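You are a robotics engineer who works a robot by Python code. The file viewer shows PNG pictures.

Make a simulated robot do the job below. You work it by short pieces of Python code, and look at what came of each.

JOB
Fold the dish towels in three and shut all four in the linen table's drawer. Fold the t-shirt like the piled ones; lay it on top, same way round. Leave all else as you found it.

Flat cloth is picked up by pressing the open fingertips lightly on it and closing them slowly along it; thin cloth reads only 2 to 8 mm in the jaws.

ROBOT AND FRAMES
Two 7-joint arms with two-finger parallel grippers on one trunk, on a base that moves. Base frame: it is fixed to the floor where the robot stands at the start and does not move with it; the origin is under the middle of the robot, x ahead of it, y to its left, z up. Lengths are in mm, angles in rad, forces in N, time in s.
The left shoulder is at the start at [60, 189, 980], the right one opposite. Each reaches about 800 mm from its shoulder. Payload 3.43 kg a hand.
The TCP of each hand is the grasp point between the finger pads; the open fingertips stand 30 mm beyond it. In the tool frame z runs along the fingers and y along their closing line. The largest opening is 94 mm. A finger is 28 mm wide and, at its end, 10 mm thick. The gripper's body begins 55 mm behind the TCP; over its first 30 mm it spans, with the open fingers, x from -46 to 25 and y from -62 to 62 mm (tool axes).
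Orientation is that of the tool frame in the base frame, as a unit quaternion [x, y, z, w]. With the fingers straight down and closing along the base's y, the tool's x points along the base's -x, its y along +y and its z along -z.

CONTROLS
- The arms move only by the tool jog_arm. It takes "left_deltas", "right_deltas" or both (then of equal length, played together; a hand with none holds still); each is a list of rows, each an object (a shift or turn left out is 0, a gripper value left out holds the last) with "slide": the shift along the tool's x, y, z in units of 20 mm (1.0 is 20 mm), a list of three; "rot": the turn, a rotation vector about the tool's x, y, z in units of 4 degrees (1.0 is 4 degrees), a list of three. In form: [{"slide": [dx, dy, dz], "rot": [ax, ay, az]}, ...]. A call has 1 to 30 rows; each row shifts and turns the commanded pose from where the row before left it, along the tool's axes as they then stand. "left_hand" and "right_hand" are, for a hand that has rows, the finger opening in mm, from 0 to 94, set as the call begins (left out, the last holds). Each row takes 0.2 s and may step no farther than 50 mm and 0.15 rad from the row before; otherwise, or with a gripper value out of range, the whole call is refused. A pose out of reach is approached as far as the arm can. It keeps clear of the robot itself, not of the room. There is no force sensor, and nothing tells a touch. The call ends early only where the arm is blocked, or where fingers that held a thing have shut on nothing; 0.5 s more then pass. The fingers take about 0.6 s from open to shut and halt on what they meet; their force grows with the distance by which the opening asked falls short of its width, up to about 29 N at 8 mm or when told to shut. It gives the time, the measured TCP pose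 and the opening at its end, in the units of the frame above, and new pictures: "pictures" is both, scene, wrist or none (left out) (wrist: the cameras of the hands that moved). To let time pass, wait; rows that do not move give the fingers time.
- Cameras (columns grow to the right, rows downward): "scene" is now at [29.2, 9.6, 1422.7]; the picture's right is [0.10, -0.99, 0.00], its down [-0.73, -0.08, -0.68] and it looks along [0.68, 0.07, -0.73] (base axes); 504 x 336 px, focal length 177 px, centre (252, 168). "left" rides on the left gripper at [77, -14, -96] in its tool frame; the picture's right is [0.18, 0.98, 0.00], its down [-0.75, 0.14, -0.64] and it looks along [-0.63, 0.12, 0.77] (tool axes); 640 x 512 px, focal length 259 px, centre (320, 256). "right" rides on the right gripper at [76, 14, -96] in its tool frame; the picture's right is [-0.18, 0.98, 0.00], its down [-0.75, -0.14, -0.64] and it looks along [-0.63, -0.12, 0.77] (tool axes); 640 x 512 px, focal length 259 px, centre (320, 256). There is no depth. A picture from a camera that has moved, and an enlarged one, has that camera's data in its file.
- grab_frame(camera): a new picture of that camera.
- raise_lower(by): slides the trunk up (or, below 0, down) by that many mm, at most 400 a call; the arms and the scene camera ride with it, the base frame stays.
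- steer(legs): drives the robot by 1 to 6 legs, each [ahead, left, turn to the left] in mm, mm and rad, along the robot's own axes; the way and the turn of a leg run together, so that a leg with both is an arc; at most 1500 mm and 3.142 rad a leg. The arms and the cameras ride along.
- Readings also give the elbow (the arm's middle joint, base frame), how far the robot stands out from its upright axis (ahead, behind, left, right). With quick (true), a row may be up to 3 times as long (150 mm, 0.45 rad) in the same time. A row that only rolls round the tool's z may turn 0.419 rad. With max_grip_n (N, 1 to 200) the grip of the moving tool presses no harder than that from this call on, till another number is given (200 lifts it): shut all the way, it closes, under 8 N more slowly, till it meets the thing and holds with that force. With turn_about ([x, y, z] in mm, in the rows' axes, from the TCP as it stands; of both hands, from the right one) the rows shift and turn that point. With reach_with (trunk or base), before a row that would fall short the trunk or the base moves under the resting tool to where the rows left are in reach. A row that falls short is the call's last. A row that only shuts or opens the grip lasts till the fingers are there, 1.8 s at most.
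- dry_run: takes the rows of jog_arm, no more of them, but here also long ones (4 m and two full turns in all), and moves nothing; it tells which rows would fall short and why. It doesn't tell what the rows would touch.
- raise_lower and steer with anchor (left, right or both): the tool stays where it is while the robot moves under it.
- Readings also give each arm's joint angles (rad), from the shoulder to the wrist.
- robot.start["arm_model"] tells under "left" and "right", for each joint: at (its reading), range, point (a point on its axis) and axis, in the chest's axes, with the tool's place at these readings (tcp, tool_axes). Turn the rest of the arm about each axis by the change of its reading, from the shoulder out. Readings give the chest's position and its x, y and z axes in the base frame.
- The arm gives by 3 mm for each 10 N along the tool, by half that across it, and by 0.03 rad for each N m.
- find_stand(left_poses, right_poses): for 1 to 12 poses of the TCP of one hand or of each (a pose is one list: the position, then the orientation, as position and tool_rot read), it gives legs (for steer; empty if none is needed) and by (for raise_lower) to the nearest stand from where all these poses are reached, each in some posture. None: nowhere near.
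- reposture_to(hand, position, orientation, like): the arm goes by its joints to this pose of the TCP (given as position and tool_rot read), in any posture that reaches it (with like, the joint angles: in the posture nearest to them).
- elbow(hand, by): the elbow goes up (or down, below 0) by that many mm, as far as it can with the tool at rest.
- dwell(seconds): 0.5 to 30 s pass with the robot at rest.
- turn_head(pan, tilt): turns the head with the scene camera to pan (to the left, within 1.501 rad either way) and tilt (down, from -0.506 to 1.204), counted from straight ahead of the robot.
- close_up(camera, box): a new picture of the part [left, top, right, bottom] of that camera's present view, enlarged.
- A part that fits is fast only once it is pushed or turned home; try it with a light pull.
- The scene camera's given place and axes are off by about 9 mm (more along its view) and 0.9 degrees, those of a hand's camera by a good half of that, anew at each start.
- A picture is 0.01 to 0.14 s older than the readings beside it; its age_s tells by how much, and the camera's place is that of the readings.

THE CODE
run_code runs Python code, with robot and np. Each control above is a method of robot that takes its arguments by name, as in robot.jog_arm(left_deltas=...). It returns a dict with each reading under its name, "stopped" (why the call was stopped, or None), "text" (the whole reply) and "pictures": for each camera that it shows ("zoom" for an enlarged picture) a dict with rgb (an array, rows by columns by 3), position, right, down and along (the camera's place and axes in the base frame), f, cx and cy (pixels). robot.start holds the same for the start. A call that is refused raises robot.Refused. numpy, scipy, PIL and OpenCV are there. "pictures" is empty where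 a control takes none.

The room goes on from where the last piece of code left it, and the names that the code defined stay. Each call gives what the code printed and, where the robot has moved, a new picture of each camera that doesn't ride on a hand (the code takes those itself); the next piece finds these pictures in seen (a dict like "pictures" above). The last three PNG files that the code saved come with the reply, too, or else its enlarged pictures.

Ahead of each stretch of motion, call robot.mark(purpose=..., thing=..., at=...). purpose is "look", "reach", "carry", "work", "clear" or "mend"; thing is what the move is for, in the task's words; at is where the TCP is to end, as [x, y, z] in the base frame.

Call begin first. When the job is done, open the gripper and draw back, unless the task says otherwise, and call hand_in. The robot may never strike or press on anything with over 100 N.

Request:
begin()

```text
The code runs in /workdir/runs/start0.
time: 0.0
left_position: [422.3, 286.2, 915.1]
left_tool_rot: [-0.001, 1.0, -0.001, -0.005]
left_width: 94.1
left_joint angles: [0.262, 0.232, 0.248, 1.747, -0.002, 0.923, -0.258]
left_elbow: [196.1, 225.1, 1259.1]
right_position: [337.2, -98.3, 957.6]
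right_tool_rot: [0.001, 1.0, 0.001, -0.001]
right_width: 94.1
right_joint angles: [-0.314, 0.0, 0.101, 2.093, 0.002, 0.949, 0.316]
right_elbow: [108.1, -173.0, 1293.1]
trunk travel left (down, up): [-552.0, 438.0]
robot x, y, heading: [0.7, -0.1, -0.003]
stands out: [470.0, 250.0, 350.0, 270.0]
chest position: [1.0, 0.4, 979.4]
chest axes: [[1.0, 0.0, -0.0011], [0.0, 1.0, -0.0004], [0.0011, 0.0004, 1.0]]
head pan, tilt: [0.103, 0.824]
at 0 s; pictures: scene
```

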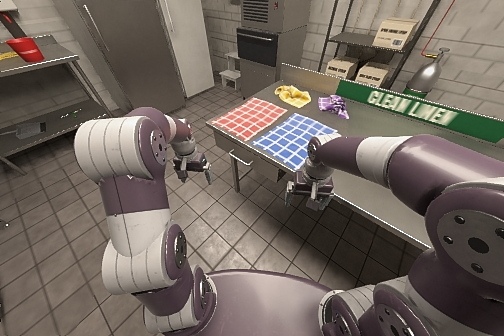

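```python
import json
print(robot.start.keys())
print(json.dumps(robot.start['arm_model'], default=lambda o: o.tolist() if hasattr(o,'tolist') else str(o)))
print(robot.start['text'])
p=robot.start['pictures']['scene']
print({k:v for k,v in p.items() if k!='rgb'})
from PIL import Image
r=robot.close_up(camera='scene', box=[190,50,400,210])
print(r['text'])
print({k:v for k,v in r['pictures']['zoom'].items() if k!='rgb'}, r['pictures']['zoom']['rgb'].shape)
```

```text
dict_keys(['stopped', 'text', 'time', 'left_position', 'left_tool_rot', 'left_width', 'left_joint angles', 'left_elbow', 'right_position', 'right_tool_rot', 'right_width', 'right_joint angles', 'right_elbow', 'trunk travel left (down, up)', 'robot x, y, heading', 'stands out', 'chest position', 'chest axes', 'head pan, tilt', 'pictures', 'arm_model'])
{"left": {"at": [0.26128, 0.23283, 0.24784, 1.7476, -0.00192, 0.92293, -0.25848], "range": [[-2.25147, 2.25147], [-0.31416, 2.70526], [-0.45379, 1.65806], [0.03491, 2.56563], [-2.86234, 2.86234], [-2.00713, 0.95993], [-3.00197, 3.00197]], "point": [[59.1, 188.4, -99.5], [59.0, 188.4, 0.5], [94.2, 197.8, 155.1], [194.7, 224.6, 279.9], [281.4, 247.8, 254.6], [422.1, 285.5, 142.4], [421.5, 285.4, 72.4]], "axis": [[-0.0011, -0.0004, 1.0], [-0.2583, 0.9661, 0.0002], [-0.2583, 0.9661, 0.0002], [-0.2583, 0.9661, 0.0002], [-0.7654, -0.2047, 0.6102], [-0.2572, 0.9664, 0.0017], [0.0086, 0.0006, 1.0]], "slides": [false, false, false, false, false, false, false], "tcp": [420.4, 285.4, -62.6], "tool_axes": [[-1.0, -0.0015, 0.0086], [-0.0015, 1.0, -0.0006], [-0.0086, -0.0006, -1.0]]}, "right": {"at": [-0.31433, -0.00017, 0.10071, 2.0923, 0.00209, 0.94894, 0.31573], "range": [[-2.25147, 2.25147], [-0.31416, 2.70526], [-0.45379, 1.65806], [0.03491, 2.56563], [-2.86234, 2.86234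], [-2.00713, 0.95993], [-3.00197, 3.00197]], "point": [[59.1, -189.2, -99.6], [59.0, -189.3, 0.4], [58.8, -189.3, 159.1], [106.6, -173.8, 313.7], [192.7, -145.8, 291.5], [335.0, -99.5, 184.5], [335.0, -99.4, 114.5]], "axis": [[0.0011, 0.0004, -1.0], [-0.3092, 0.951, 0.0001], [-0.3092, 0.951, 0.0001], [-0.3092, 0.951, 0.0001], [0.7734, 0.2515, -0.5819], [-0.3081, 0.9514, 0.0017], [0.0002, 0.0019, -1.0]], "slides": [false, false, false, false, false, false, false], "tcp": [335.0, -99.1, -20.5], "tool_axes": [[-1.0, 0.0025, -0.0002], [0.0025, 1.0, 0.0019], [0.0002, 0.0019, -1.0]]}}
time: 0.0
left_position: [422.3, 286.2, 915.1]
left_tool_rot: [-0.001, 1.0, -0.001, -0.005]
left_width: 94.1
left_joint angles: [0.262, 0.232, 0.248, 1.747, -0.002, 0.923, -0.258]
left_elbow: [196.1, 225.1, 1259.1]
right_position: [337.2, -98.3, 957.6]
right_tool_rot: [0.001, 1.0, 0.001, -0.001]
right_width: 94.1
right_joint angles: [-0.314, 0.0, 0.101, 2.093, 0.002, 0.949, 0.316]
right_elbow: [108.1, -173.0, 1293.1]
trunk travel left (down, up): [-552.0, 438.0]
robot x, y, heading: [0.7, -0.1, -0.003]
stands out: [470.0, 250.0, 350.0, 270.0]
chest position: [1.0, 0.4, 979.4]
chest axes: [[1.0, 0.0, -0.0011], [0.0, 1.0, -0.0004], [0.0011, 0.0004, 1.0]]
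head pan, tilt: [0.103, 0.824]
{'position': array([  29.2,    9.6, 1422.7]), 'right': array([ 1.026e-01, -9.947e-01,  3.000e-04]), 'down': array([-0.7306, -0.0756, -0.6786]), 'along': array([ 0.675 ,  0.0694, -0.7345]), 'f': 176.8, 'cx': 252.0, 'cy': 168.0, 'age_s': 0.029}
2.10 times; it has an f, cx and cy of its own
{'position': array([  29.2,    9.6, 1422.7]), 'right': array([ 1.026e-01, -9.947e-01,  3.000e-04]), 'down': array([-0.7306, -0.0756, -0.6786]), 'along': array([ 0.675 ,  0.0694, -0.7345]), 'f': 371.3, 'cx': 161.7, 'cy': 247.8, 'age_s': 0.029} (336, 504, 3)
at 0 s; pictures: 002_zoom.png
```

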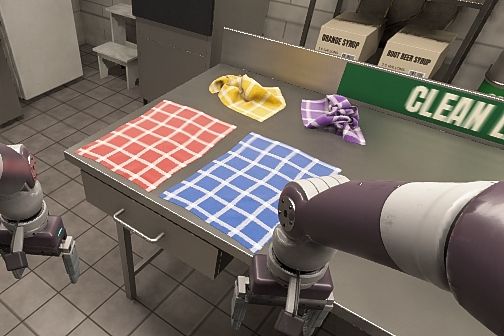

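```python
import numpy as np, cv2
from scipy.spatial.transform import Rotation as Rot
np.set_printoptions(precision=3, suppress=True, linewidth=160)
def save(p,name,scale=1):
    im=Image.fromarray(p['rgb'])
    if scale!=1: im=im.resize((int(im.width*scale),int(im.height*scale)),Image.LANCZOS)
    im.save(name)
def ray(p,u,v):
    d=np.array(p['along'])+np.array(p['right'])*(u-p['cx'])/p['f']+np.array(p['down'])*(v-p['cy'])/p['f']
    return np.array(p['position'],float),d/np.linalg.norm(d)
def onz(p,u,v,z):
    o,d=ray(p,u,v); return o+d*(z-o[2])/d[2]
def proj(p,X):
    d=np.array(X,float)-p['position']
    z=d@np.array(p['along'])
    return np.stack([p['cx']+p['f']*(d@np.array(p['right']))/z,p['cy']+p['f']*(d@np.array(p['down']))/z],-1)
def tri(rays):
    A=np.zeros((3,3));b=np.zeros(3)
    for o,d in rays:
        M=np.eye(3)-np.outer(d,d);A+=M;b+=M@o
    X=np.linalg.solve(A,b)
    return X,[float(np.linalg.norm((np.eye(3)-np.outer(d,d))@(X-o))) for o,d in rays]
S0=robot.start['pictures']['scene']
Z0=r['pictures']['zoom']
L0=robot.grab_frame(camera='left')['pictures']['left']
R0=robot.grab_frame(camera='right')['pictures']['right']
save(L0,'L0.png');save(R0,'R0.png')
robot.mark(purpose='look',thing='linen table',at=[337,-98,958])
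r=robot.turn_head(pan=-0.8,tilt=0.6)
S1=r['pictures']['scene']
print(r['text'])
```

```text
time: 1.6
left_position: [422.3, 286.5, 915.1]
left_tool_rot: [-0.001, 1.0, -0.001, -0.006]
left_width: 94.1
left_joint angles: [0.262, 0.234, 0.248, 1.747, -0.002, 0.925, -0.26]
left_elbow: [196.1, 225.1, 1259.1]
right_position: [337.2, -98.0, 957.9]
right_tool_rot: [0.001, 1.0, 0.0, -0.002]
right_width: 94.1
right_joint angles: [-0.316, 0.0, 0.099, 2.091, 0.002, 0.951, 0.318]
right_elbow: [108.1, -173.0, 1293.1]
trunk travel left (down, up): [-552.0, 438.0]
robot x, y, heading: [0.7, -0.1, -0.003]
stands out: [470.0, 250.0, 350.0, 270.0]
chest position: [1.0, 0.4, 979.4]
chest axes: [[1.0, 0.0, -0.001], [0.0, 1.0, -0.0004], [0.001, 0.0004, 1.0]]
head pan, tilt: [-0.799, 0.6]
at 2 s; pictures: scene, L0.png, R0.png
```

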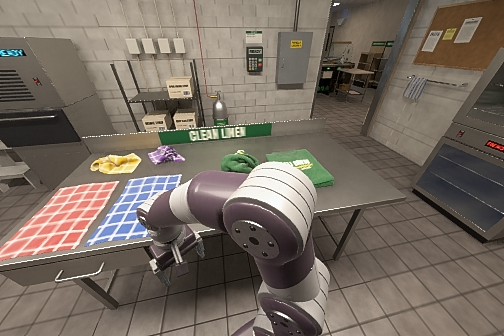

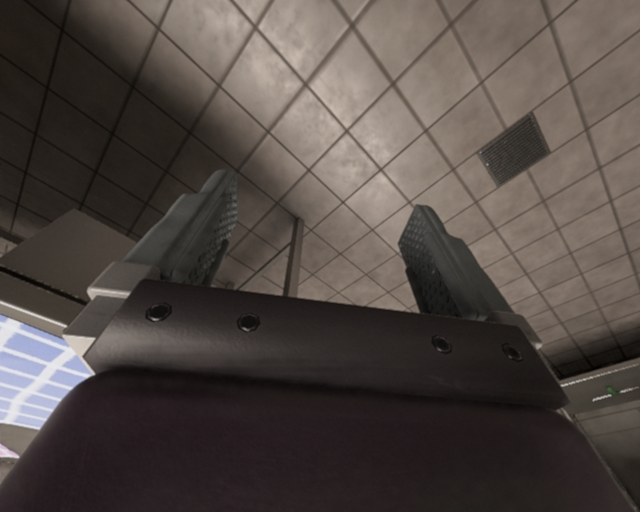

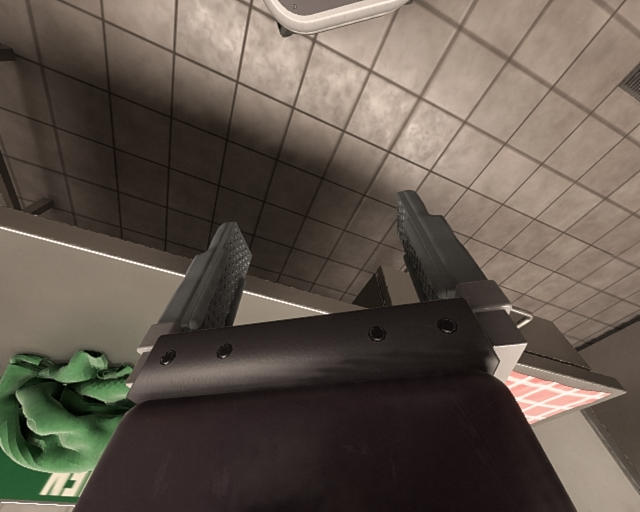

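```python
r=robot.close_up(camera='scene', box=[210,130,345,220]); Z1a=r['pictures']['zoom']; save(Z1a,'a.png',2)
r=robot.close_up(camera='scene', box=[0,130,210,320]); Z1b=r['pictures']['zoom']; save(Z1b,'b.png',2)
r=robot.close_up(camera='scene', box=[80,130,200,190]); Z1c=r['pictures']['zoom']; save(Z1c,'c.png',2)
print({k:v for k,v in S1.items() if k!='rgb'})
```

```text
{'position': array([  10.5,  -70.3, 1443.6]), 'right': array([-0.717, -0.698,  0.001]), 'down': array([-0.395,  0.405, -0.824]), 'along': array([ 0.575, -0.591, -0.566]), 'f': 176.8, 'cx': 252.0, 'cy': 168.0, 'age_s': 0.027}
at 2 s; pictures: a.png, b.png, c.png
```

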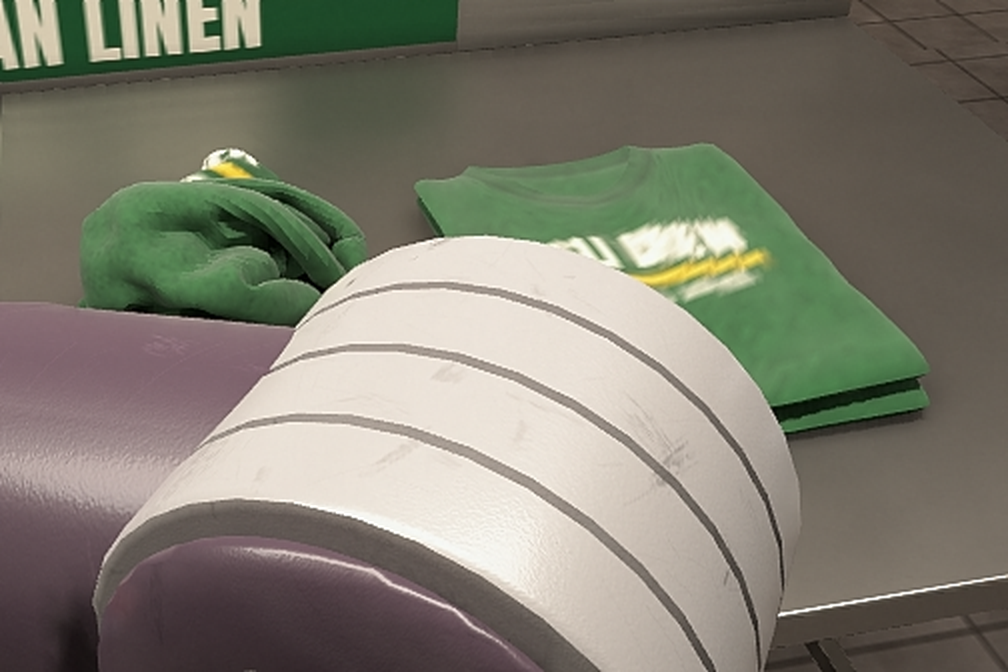

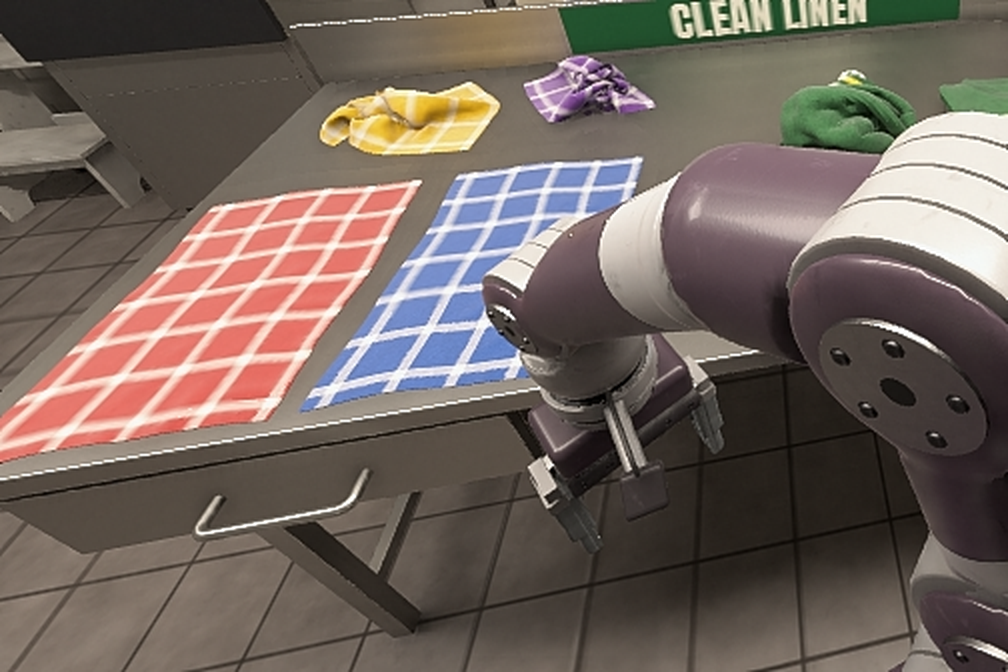

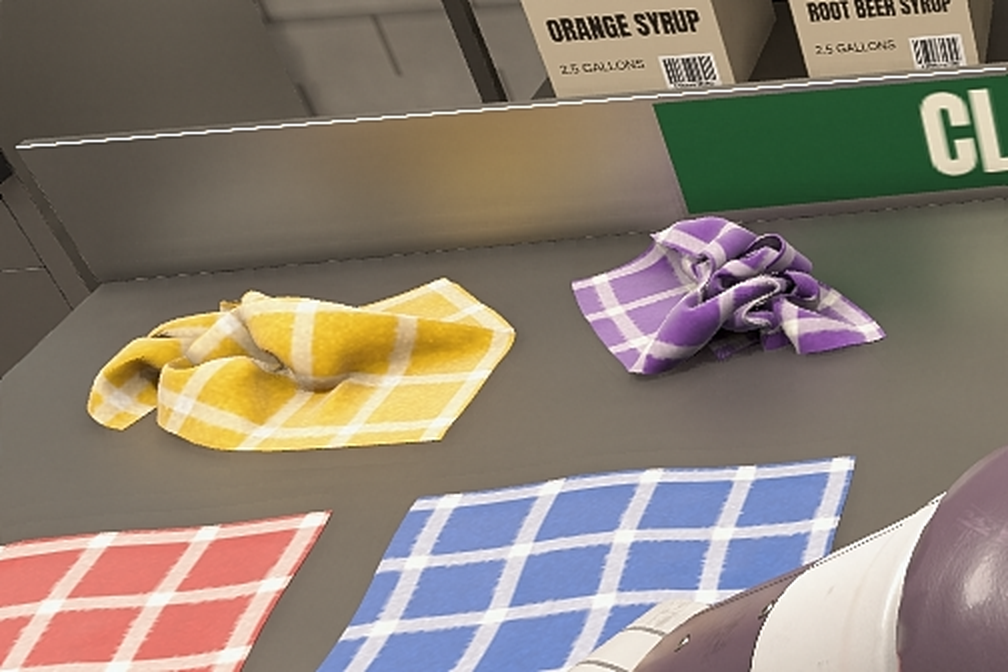

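```python
def crop(p,box,name,s=4):
    im=Image.fromarray(p['rgb']).crop(box); im=im.resize((im.width*s,im.height*s),Image.BICUBIC); im.save(name)
crop(R0,(480,290,640,450),'a.png',6)
r=robot.grab_frame(camera='scene')
crop(Z0,(40,90,280,290),'b.png',4)
print(tri([ray(Z0,64,152),ray(R0,626,393)]))
for z in (740,760,800,850,900):
    print(z,onz(Z0,64,152,z),onz(R0,626,393,z),onz(S1,405,198,z),onz(R0,0,227,z),onz(R0,320,311,z))
```

```text
(array([853.745, 364.803, 859.149]), [12.133701849434559, 12.133701849434715])
740 [1049.918  437.457  740.   ] [1172.543  624.41   740.   ] [ -101.9   -1194.114   740.   ] [ 377.688 -574.369  740.   ] [ 651.574 -156.961  740.   ]
760 [1020.015  424.923  760.   ] [1114.321  579.232  760.   ] [  -98.705 -1162.169   760.   ] [ 370.207 -543.021  760.   ] [ 626.609 -152.259  760.   ]
800 [960.211 399.854 800.   ] [997.878 488.876 800.   ] [  -92.315 -1098.28    800.   ] [ 355.245 -480.324  800.   ] [ 576.679 -142.855  800.   ]
850 [885.455 368.518 850.   ] [852.323 375.932 850.   ] [  -84.328 -1018.418   850.   ] [ 336.543 -401.954  850.   ] [ 514.267 -131.099  850.   ]
900 [810.699 337.183 900.   ] [706.769 262.988 900.   ] [ -76.34  -938.556  900.   ] [ 317.841 -323.584  900.   ] [ 451.855 -119.343  900.   ]
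at 2 s; pictures: a.png, b.png
```

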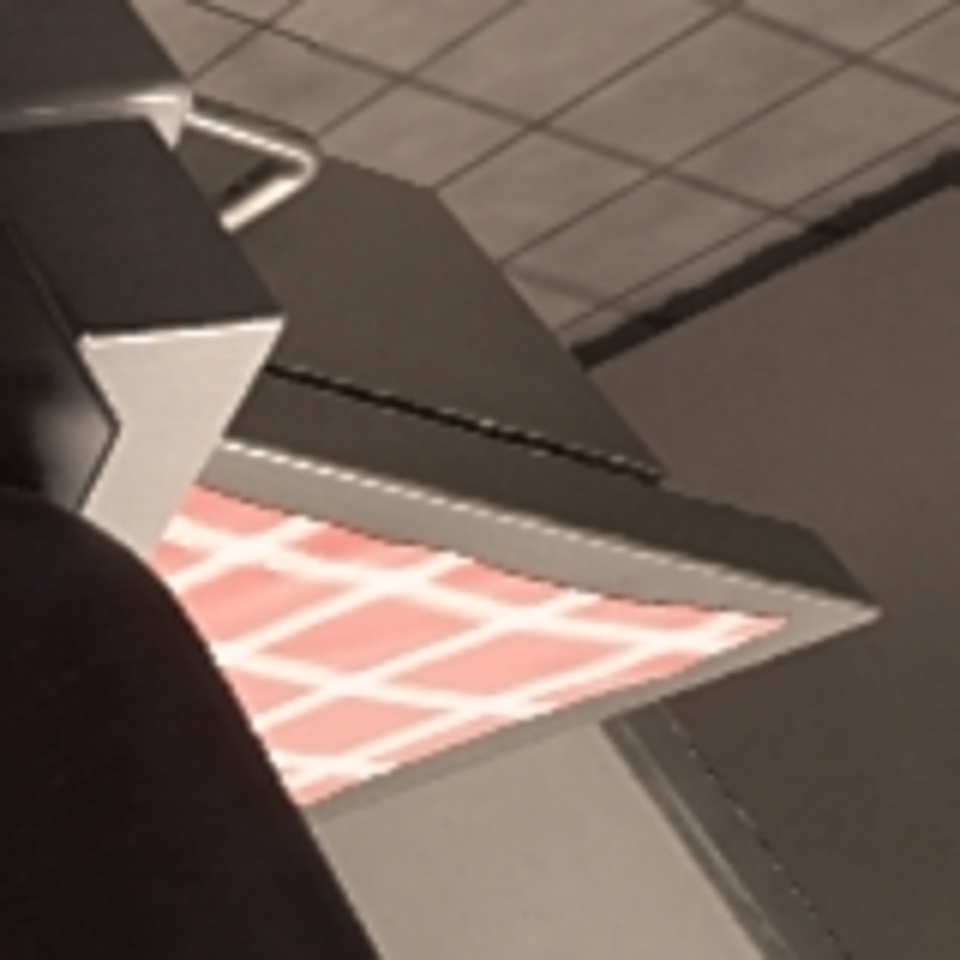

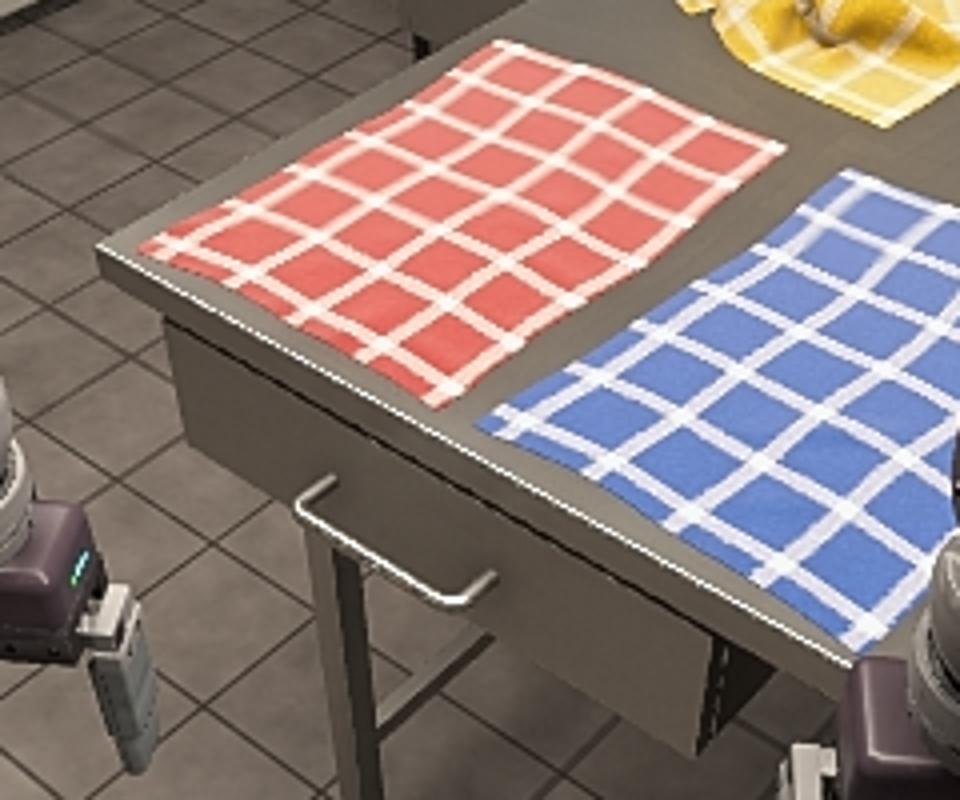

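```python
ZT=850.
a=onz(Z0,64,152,ZT); b=onz(S1,405,198,ZT); c=onz(R0,626,393,ZT)
print(a,b,c)
e=(a-b)[:2]; e/=np.linalg.norm(e); TH=np.arctan2(e[1],e[0])-np.pi/2; print(TH)
O=np.array([a[0],a[1],0.])
def setframe(o,th):
    global O,TH,RT
    O=np.array([o[0],o[1],0.]);TH=th;RT=Rot.from_euler('z',th).as_matrix()
setframe(O,TH)
def T2B(X): return np.array(X,float)@RT.T+O
def B2T(X): return (np.array(X,float)-O)@RT
from PIL import ImageDraw
def ortho(p,xr,yr,z=None,s=1.0,name=None,grid=50,pts=None):
    # up = +X (into the table), left = +Y
    z=ZT if z is None else z
    xs=np.arange(xr[1],xr[0],-1/s); ys=np.arange(yr[1],yr[0],-1/s)
    XX,YY=np.meshgrid(xs,ys,indexing='ij')
    P=T2B(np.stack([XX,YY,np.full_like(XX,z)],-1))
    uv=proj(p,P).astype(np.float32)
    dep=(P-p['position'])@np.array(p['along'])
    uv[dep<1]=-10
    im=cv2.remap(p['rgb'],uv[...,0]-0.5,uv[...,1]-0.5,cv2.INTER_CUBIC)
    I=Image.fromarray(im); d=ImageDraw.Draw(I,'RGBA')
    if grid:
        for x in np.arange(np.ceil(xr[0]/grid)*grid,xr[1],grid):
            yy=(xr[1]-x)*s; d.line([(0,yy),(I.width,yy)],fill=(0,255,255,70 if x%100==0 else 35)); d.text((2,yy-10),str(int(x)),fill=(0,255,255,255))
        for y in np.arange(np.ceil(yr[0]/grid)*grid,yr[1],grid):
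            xx=(yr[1]-y)*s; d.line([(xx,0),(xx,I.height)],fill=(0,255,255,70 if y%100==0 else 35)); d.text((xx+2,2),str(int(y)),fill=(0,255,255,255))
    if pts is not None:
        for q in pts:
            xx=(yr[1]-q[1])*s;yy=(xr[1]-q[0])*s; d.ellipse([xx-3,yy-3,xx+3,yy+3],outline=(255,0,255,255))
    if name: I.save(name)
    return I
ortho(S1,(-200,950),(-1800,150),s=0.7,name='a.png',grid=100)
ortho(Z0,(-200,950),(-1000,150),s=0.9,name='b.png',grid=100)
print(B2T([0,0,0]))
```

```text
[885.455 368.518 850.   ] [  -84.328 -1018.418   850.   ] [852.323 375.932 850.   ]
-0.6102065442787461
[-514.482 -809.41     0.   ]
at 2 s; pictures: a.png, b.png
```

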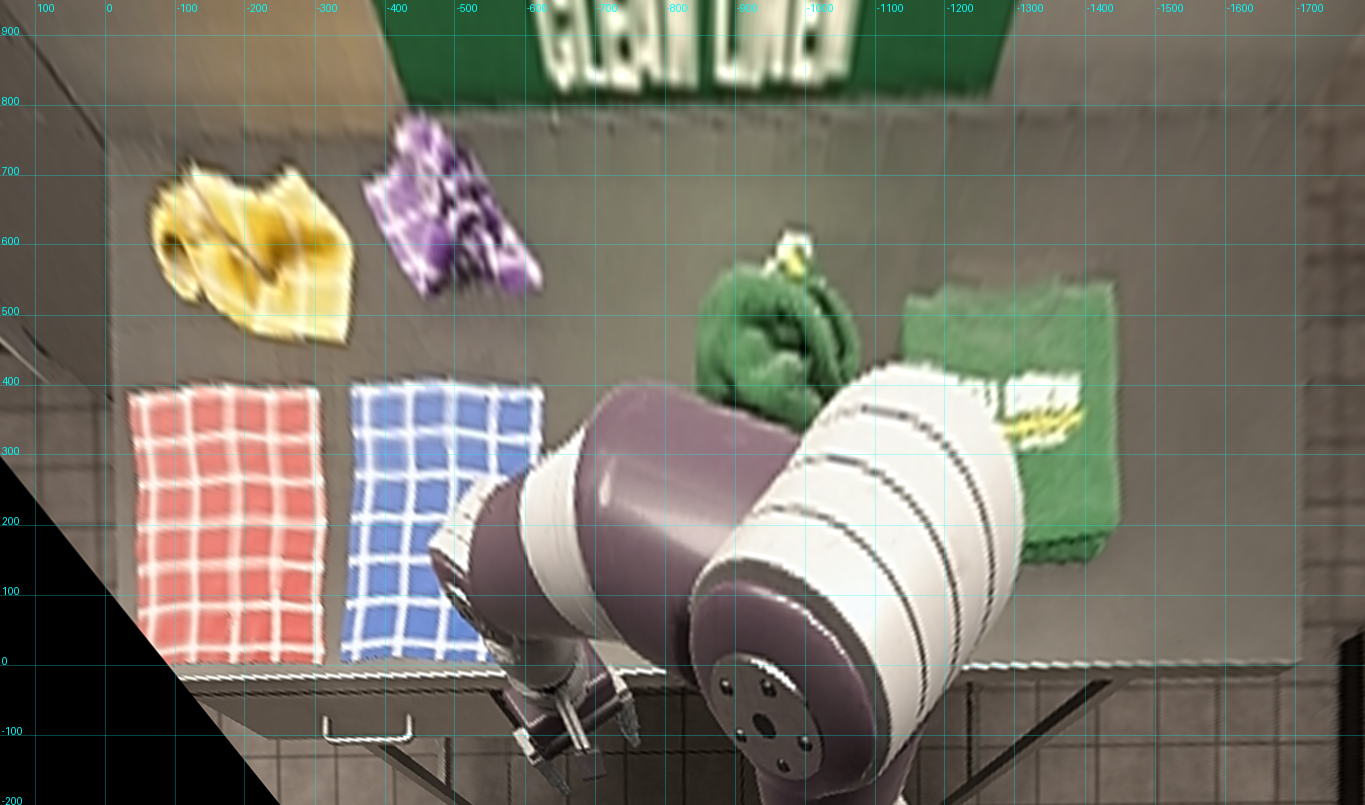

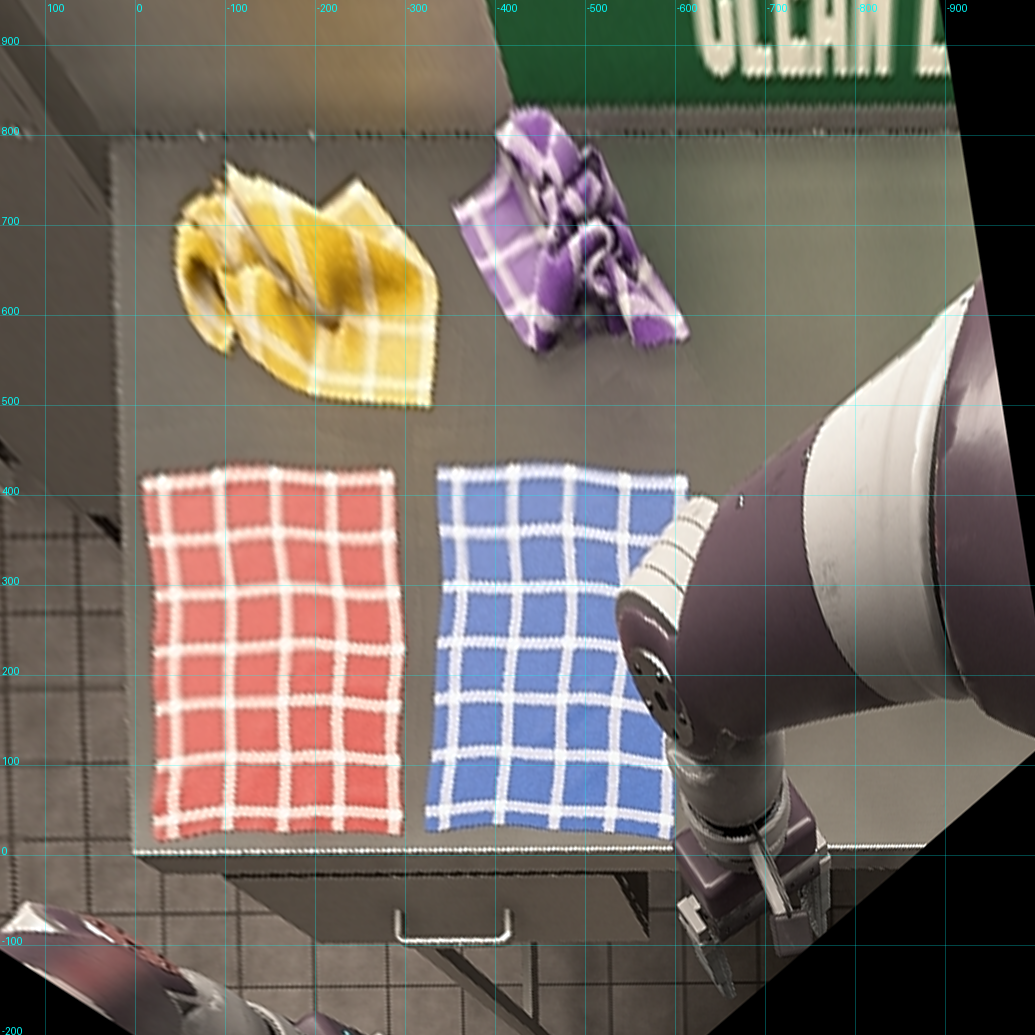

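```python
for z in (100,200,300):
    print('base',z,[onz(R0,u,v,z) for u,v in [(265,2),(290,33),(310,33),(410,1)]])
# legs
print('leg foot L front',B2T(onz(Z1b,410/2,632/2,0)), B2T(onz(Z0,131,298,0)))
print('leg foot R front',B2T(onz(S1,335,258,0)), B2T(onz(R0,30,214,0)))
print('chest',[onz(S0,270,272,z) for z in (800,850,880,900)])
AM=robot.start['arm_model']
def fk(side,q,full=False):
    m=AM[side]; Rm=np.eye(3); t=np.zeros(3); pts=[]
    for i in range(7):
        ax=np.array(m['axis'][i]);ax=ax/np.linalg.norm(ax); p=np.array(m['point'][i])
        pts.append(Rm@p+t)
        Ri=Rot.from_rotvec(ax*(q[i]-m['at'][i])).as_matrix()
        t=Rm@(p-Ri@p)+t; Rm=Rm@Ri
    P=Rm@np.array(m['tcp'])+t; Rt=Rm@np.array(m['tool_axes']).T
    return (P,Rt,np.array(pts)) if full else (P,Rt)
print(fk('left',np.zeros(7),True)); print(fk('right',np.zeros(7),True))
r=robot.close_up(camera='scene', box=[0,200,504,336]); save(r['pictures']['zoom'],'a.png',2)
crop(R0,(230,0,450,100),'b.png',4)
```

```text
base 100 [array([ 156.494, -210.852,  100.   ]), array([ 228.762, -162.048,  100.   ]), array([ 239.12 , -107.178,  100.   ]), array([225.529, 165.1  , 100.   ])]
base 200 [array([ 167.404, -197.472,  200.   ]), array([ 232.092, -153.787,  200.   ]), array([ 241.363, -104.673,  200.   ]), array([229.198, 139.043, 200.   ])]
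base 300 [array([ 178.314, -184.092,  300.   ]), array([ 235.421, -145.526,  300.   ]), array([ 243.606, -102.168,  300.   ]), array([232.866, 112.986, 300.   ])]
leg foot L front [138.355 -53.025   0.   ] [165.541 -25.077   0.   ]
leg foot R front [  176.979 -1685.602     0.   ] [  868.999 -1705.768     0.   ]
chest [array([169.643, -32.333, 800.   ]), array([158.366, -28.966, 850.   ]), array([151.6  , -26.946, 880.   ]), array([147.089, -25.599, 900.   ])]
(array([ 58.052, 188.062, 793.46 ]), array([[ 1.   , -0.   , -0.001],
       [ 0.   ,  1.   , -0.001],
       [ 0.001,  0.001,  1.   ]]), array([[ 59.1  , 188.4  , -99.5  ],
       [ 59.01 , 188.396,   0.5  ],
       [ 58.8  , 188.337, 159.335],
       [ 93.332, 188.214, 318.083],
       [ 58.515, 188.186, 404.588],
       [ 58.321, 188.151, 588.453],
       [ 58.258, 188.056, 658.456]]))
(array([  58.252, -189.564,  793.441]), array([[ 1.   ,  0.   , -0.001],
       [-0.   ,  1.   , -0.   ],
       [ 0.001,  0.   ,  1.   ]]), array([[  59.1  , -189.2  ,  -99.6  ],
       [  58.981, -189.3  ,    0.4  ],
       [  58.829, -189.295,  159.1  ],
       [  93.319, -189.392,  317.961],
       [  58.61 , -189.428,  404.478],
       [  58.384, -189.491,  588.44 ],
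       [  58.345, -189.549,  658.44 ]]))
at 2 s; pictures: a.png, b.png
```

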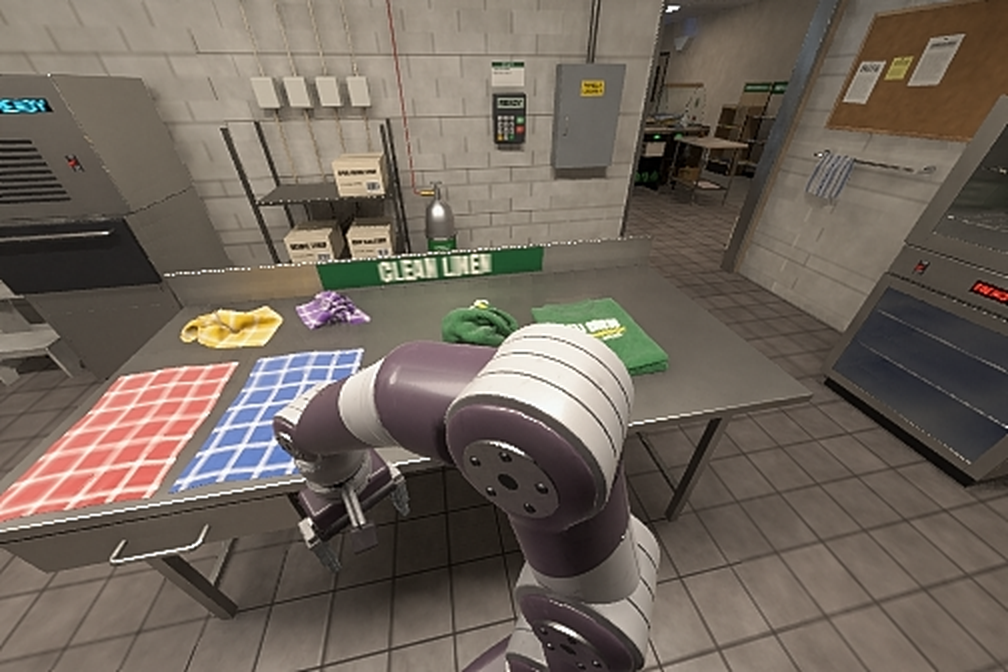

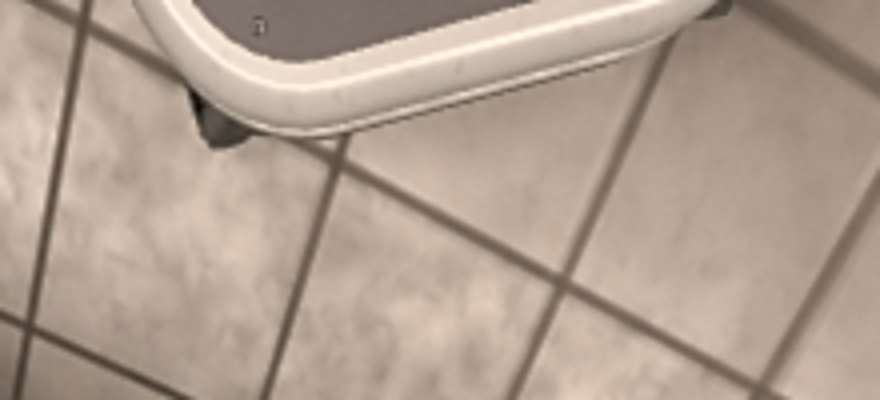

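```python
from scipy.interpolate import PchipInterpolator
from scipy.spatial.transform import Slerp
ST={}
CMD={'left':None,'right':None}
def upd(r):
    for k,v in r.items():
        if k not in('pictures','text'): ST[k]=v
    if r.get('stopped'): print('STOPPED:',r['stopped'])
    return r
upd(robot.start)
RD=np.diag([-1.,1,-1])
def ori(yaw=0,tilt=0,roll=0,side=0):
    # table frame, degrees: heading yaw, forward tilt, side lean (fingers toward +Y), roll round the fingers
    return Rot.from_euler('z',yaw,degrees=True).as_matrix()@Rot.from_euler('y',-tilt,degrees=True).as_matrix()@Rot.from_euler('x',side,degrees=True).as_matrix()@Rot.from_euler('z',roll,degrees=True).as_matrix()@RD
def meas(s):
    return B2T(ST[s+'_position']), RT.T@Rot.from_quat(ST[s+'_tool_rot']).as_matrix()
def robT():
    x,y,h=ST['robot x, y, heading']; p=B2T([x,y,0]); return np.array([p[0],p[1],h-TH])
def status():
    print('t',ST['time'],'robot',robT(),'chest z',ST['chest position'][2])
    for s in('left','right'):
        p,R=meas(s); print(' ',s,p,'z-axis',R[:,2],'y-axis',R[:,1],'w',ST[s+'_width'],'q',ST[s+'_joint angles'])
def leg_to(X,Y,h=0):
    x0,y0,h0=robT(); d=Rot.from_euler('z',-h0).as_matrix()[:2,:2]@np.array([X-x0,Y-y0]); th=h-h0
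    if abs(th)>1e-4:
        V=np.array([[np.sin(th),-(1-np.cos(th))],[1-np.cos(th),np.sin(th)]])/th; d=np.linalg.solve(V,d)
    return [float(d[0]),float(d[1]),float(th)]
def drive(X,Y,h=0,**k):
    r=upd(robot.steer(legs=[leg_to(X,Y,h)],**k)); CMD['left']=CMD['right']=None; return r
def trunk(by,**k):
    r=upd(robot.raise_lower(by=float(by),**k)); CMD['left']=CMD['right']=None; return r
def mark(purpose,thing,at): robot.mark(purpose=purpose,thing=thing,at=[float(v) for v in T2B(at)])
upd(r) if 'time' in r else None
mark('reach','red dish towel',[130,-30,1215])
r=trunk(300); print(r['text'])
r=upd(robot.turn_head(pan=0,tilt=1.0)); S2=r['pictures']['scene']
r=drive(-320,-315); print(r['text']); S3=r['pictures']['scene']
status()
L3=robot.grab_frame(camera='left')['pictures']['left']
R3=robot.grab_frame(camera='right')['pictures']['right']
save(L3,'a.png');save(R3,'b.png');save(S2,'c.png',2)
```

```text
time: 5.7
left_position: [422.8, 286.3, 1214.5]
left_tool_rot: [-0.001, 1.0, -0.001, -0.006]
left_width: 94.1
left_joint angles: [0.262, 0.251, 0.216, 1.766, -0.002, 0.918, -0.258]
left_elbow: [197.1, 225.1, 1560.0]
right_position: [337.8, -97.6, 1257.5]
right_tool_rot: [0.001, 1.0, 0.0, -0.002]
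right_width: 94.1
right_joint angles: [-0.316, 0.021, 0.065, 2.11, 0.002, 0.946, 0.318]
right_elbow: [109.0, -173.2, 1594.0]
trunk travel left (down, up): [-852.0, 138.0]
robot x, y, heading: [0.7, -0.1, -0.003]
stands out: [470.0, 250.0, 350.0, 270.0]
chest position: [1.4, 0.5, 1279.4]
chest axes: [[1.0, 0.0, -0.0011], [0.0, 1.0, -0.0004], [0.0011, 0.0004, 1.0]]
head pan, tilt: [-0.799, 0.6]
time: 10.8
left_position: [952.7, 296.7, 1214.3]
left_tool_rot: [0.294, 0.956, 0.001, -0.006]
left_width: 94.1
left_joint angles: [0.262, 0.251, 0.215, 1.766, -0.002, 0.92, -0.258]
left_elbow: [731.1, 374.1, 1560.0]
right_position: [665.8, 27.2, 1257.3]
right_tool_rot: [0.296, 0.955, 0.001, -0.002]
right_width: 94.1
right_joint angles: [-0.314, 0.021, 0.065, 2.112, 0.002, 0.946, 0.316]
right_elbow: [434.2, 93.9, 1593.9]
trunk travel left (down, up): [-852.0, 138.0]
robot x, y, heading: [437.3, 300.6, -0.595]
stands out: [480.0, 240.0, 350.0, 270.0]
chest position: [443.6, 298.0, 1279.3]
chest axes: [[0.8266, -0.5627, -0.0018], [0.5627, 0.8266, -0.001], [0.002, -0.0002, 1.0]]
head pan, tilt: [0.0, 1.002]
t 10.8 robot [-328.356 -312.47     0.015] chest z 1279.3
  left [  96.264  -20.323 1214.3  ] z-axis [-0.012 -0.002 -1.   ] y-axis [-0.014  1.    -0.002] w 94.1 q [0.262, 0.251, 0.215, 1.766, -0.002, 0.92, -0.258]
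  right [  15.574 -405.591 1257.3  ] z-axis [-0.004  0.001 -1.   ] y-axis [-0.009  1.     0.001] w 94.1 q [-0.314, 0.021, 0.065, 2.112, 0.002, 0.946, 0.316]
at 11 s; pictures: scene, a.png, b.png, c.png
```

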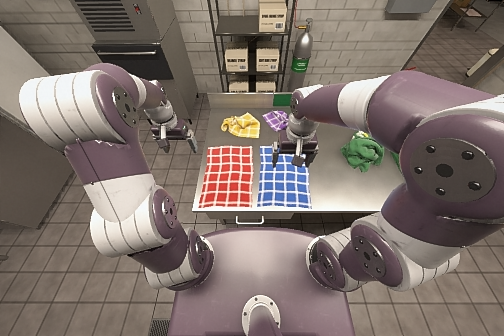

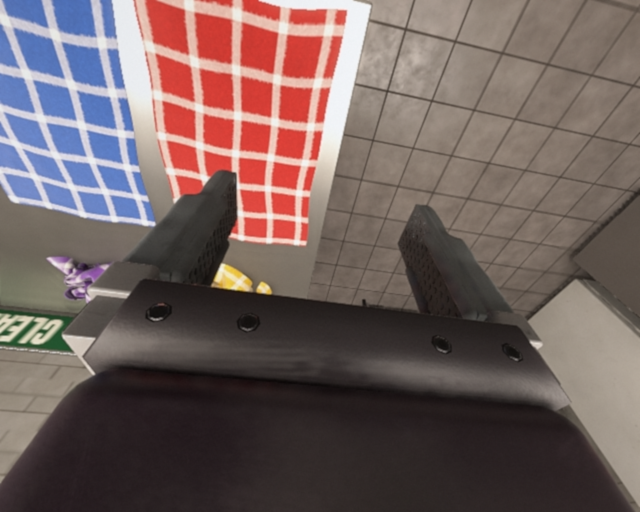

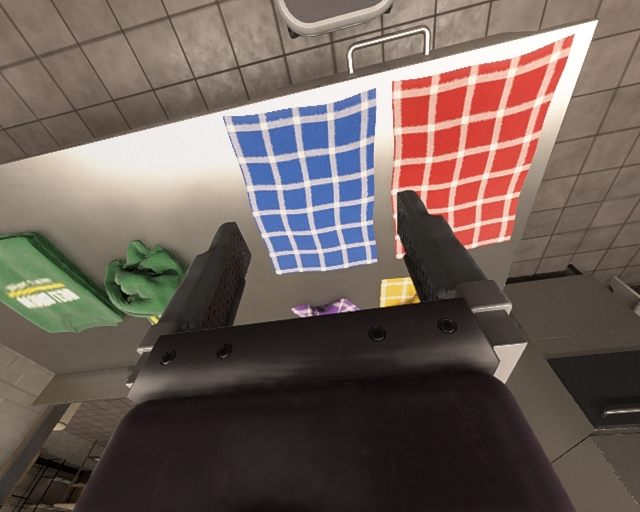

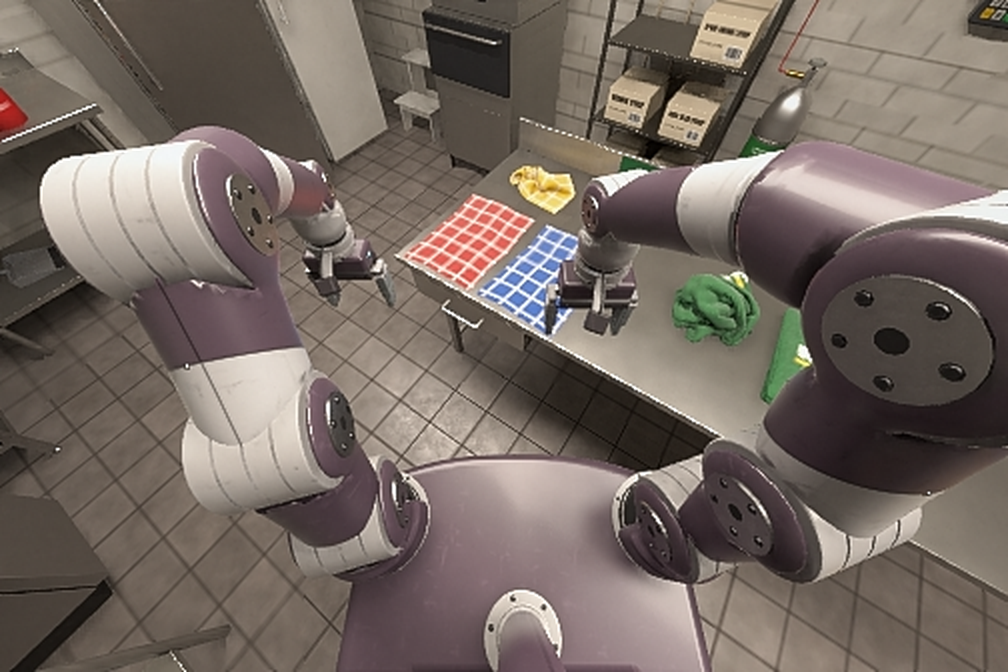

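```python
def zoom(box,cam='scene'):
    return robot.close_up(camera=cam,box=[float(b) for b in box])['pictures']['zoom']
Z3=zoom([186,130,321,220])
ims=[ortho(p,(-100,500),(-700,50),s=0.9) for p in (Z3,L3,R3,S2)]
def tile(ims,name,cols=2):
    w=max(i.width for i in ims);h=max(i.height for i in ims);rows=(len(ims)+cols-1)//cols
    I=Image.new('RGB',(w*cols,h*rows))
    for k,i in enumerate(ims): I.paste(i,((k%cols)*w,(k//cols)*h))
    I.save(name)
tile(ims,'a.png')
Z3b=zoom([212,100,302,150]); save(Z3b,'b.png',2)
Z3c=zoom([135,90,330,180]); save(Z3c,'c.png',2)
```

```text
at 11 s; pictures: a.png, b.png, c.png
```

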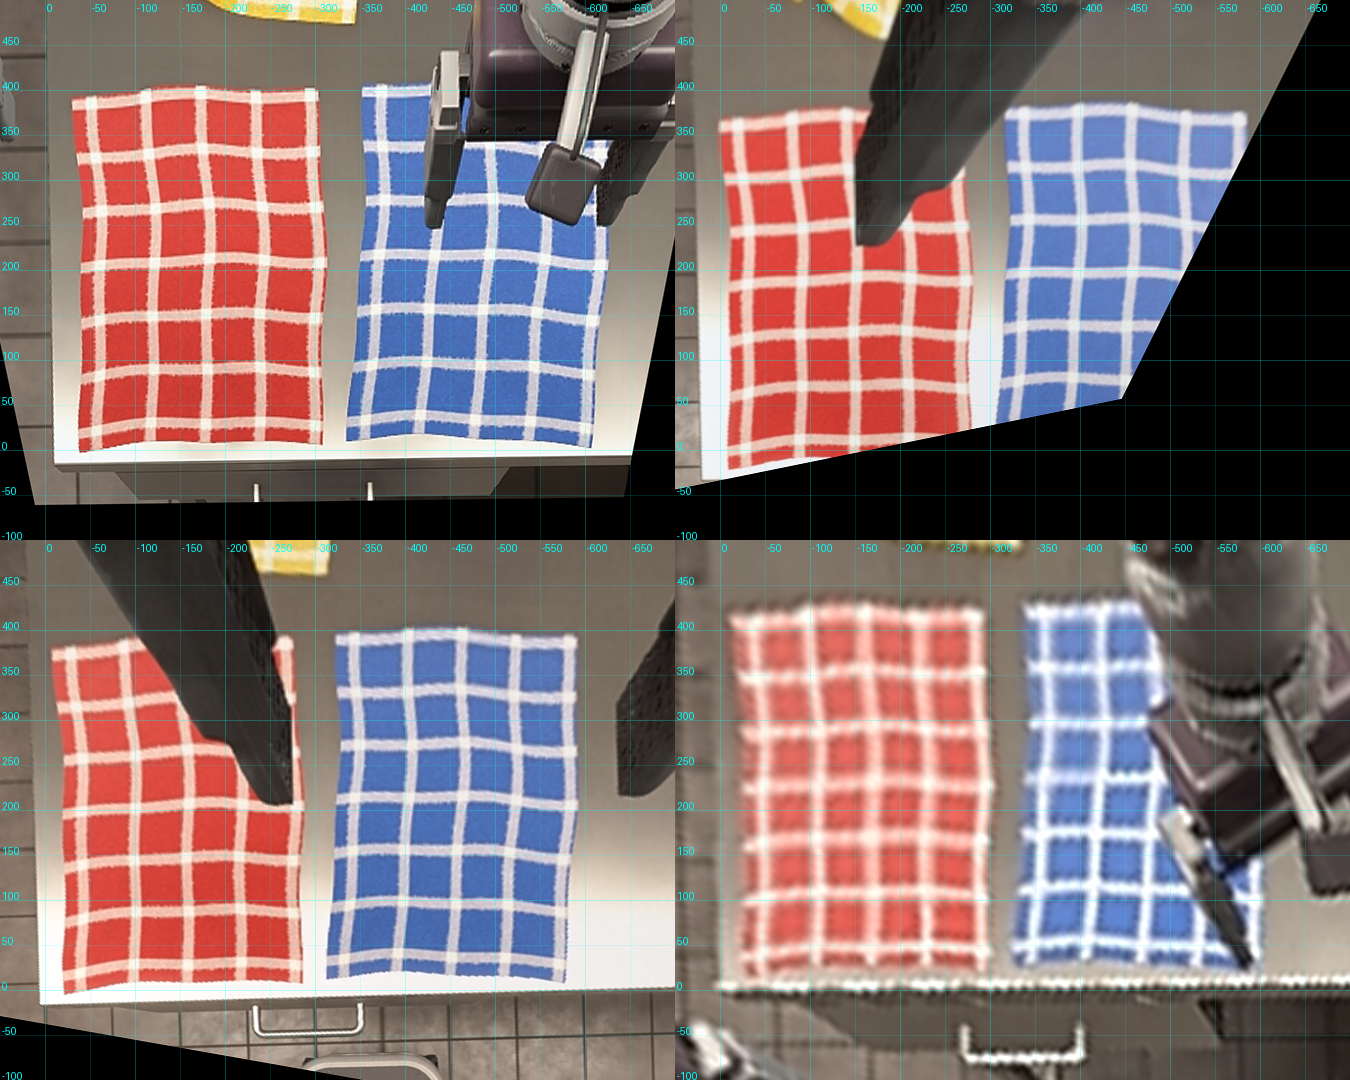

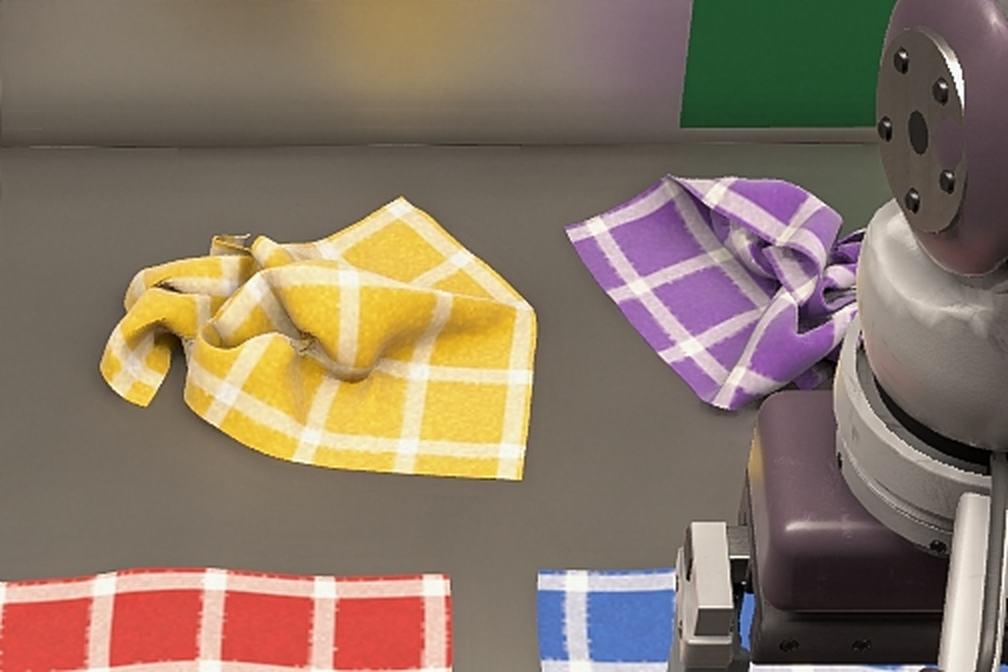

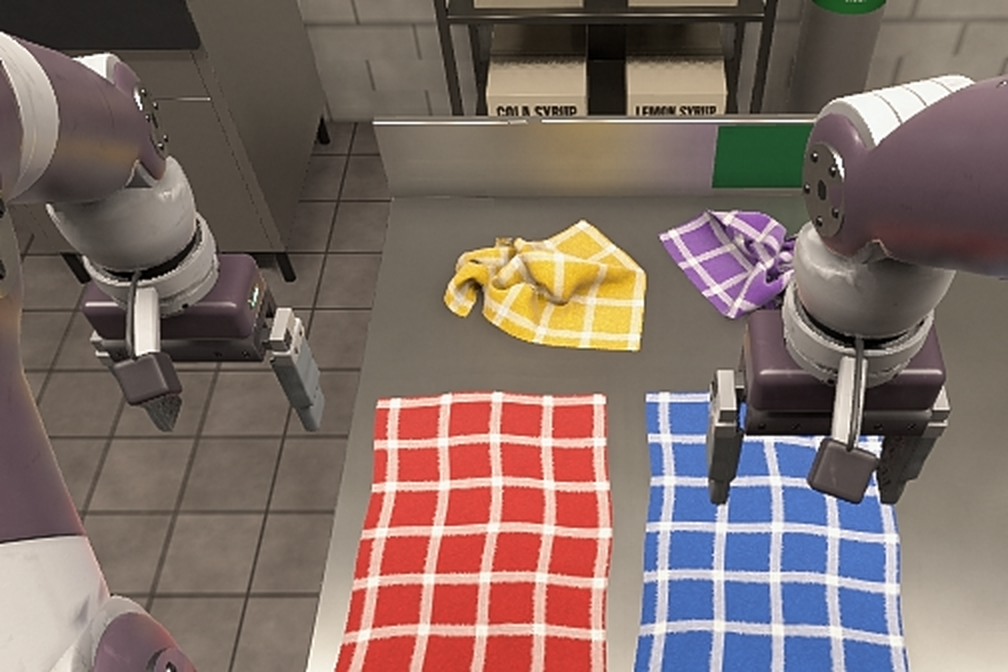

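```python
from scipy.ndimage import gaussian_filter, maximum_filter
from scipy.optimize import least_squares
def crosses(p,xr=(-60,480),yr=(-660,40)):
    I=np.array(ortho(p,xr,yr,s=1,grid=0)).astype(float)
    w=I[...,1]  # green is low in red and in blue
    w=np.where(I[...,0]>I[...,2],I[...,1],I[...,0])
    a=gaussian_filter(w,(3.5,14)); b=gaussian_filter(w,(14,3.5)); bg=gaussian_filter(w,18)
    sa=a-bg; sb=b-bg
    sc=np.sqrt(np.clip(sa,0,None)*np.clip(sb,0,None))
    m=(sc==maximum_filter(sc,31))&(sc>14)
    out=[]
    for i,j in zip(*np.nonzero(m)):
        if 1<i<sc.shape[0]-2 and 1<j<sc.shape[1]-2:
            di=0.5*(sc[i-1,j]-sc[i+1,j])/(sc[i-1,j]-2*sc[i,j]+sc[i+1,j]); dj=0.5*(sc[i,j-1]-sc[i,j+1])/(sc[i,j-1]-2*sc[i,j]+sc[i,j+1])
            out.append([xr[1]-i-di,yr[1]-j-dj])
    return np.array(out)
views={'Z3':Z3,'L3':L3,'R3':R3,'Z0':Z0}
CR={k:crosses(v) for k,v in views.items()}
tile([ortho(views[k],(-100,500),(-700,50),s=0.9,pts=CR[k],grid=0) for k in views],'a.png')
r=zoom([150,135,204,171]); Zf1=r; r=zoom([266,145,320,181]); Zf2=r
tile([Image.fromarray(Zf1['rgb']).resize((1008,672)),Image.fromarray(Zf2['rgb']).resize((1008,672))],'b.png',cols=1)
for s in ('left','right'): print(s,ST[s+'_position'],ST[s+'_tool_rot'])
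print({k:v for k,v in L3.items() if k!='rgb'})
```

```text
left [952.7, 296.7, 1214.3] [0.294, 0.956, 0.001, -0.006]
right [665.8, 27.2, 1257.3] [0.296, 0.955, 0.001, -0.002]
{'position': array([ 881.3,  327.1, 1312.1]), 'right': array([ 0.399,  0.917, -0.   ]), 'down': array([ 0.711, -0.309,  0.631]), 'along': array([ 0.579, -0.252, -0.776]), 'f': 258.6, 'cx': 320.0, 'cy': 256.0, 'age_s': 0.036}
at 11 s; pictures: a.png, b.png
```

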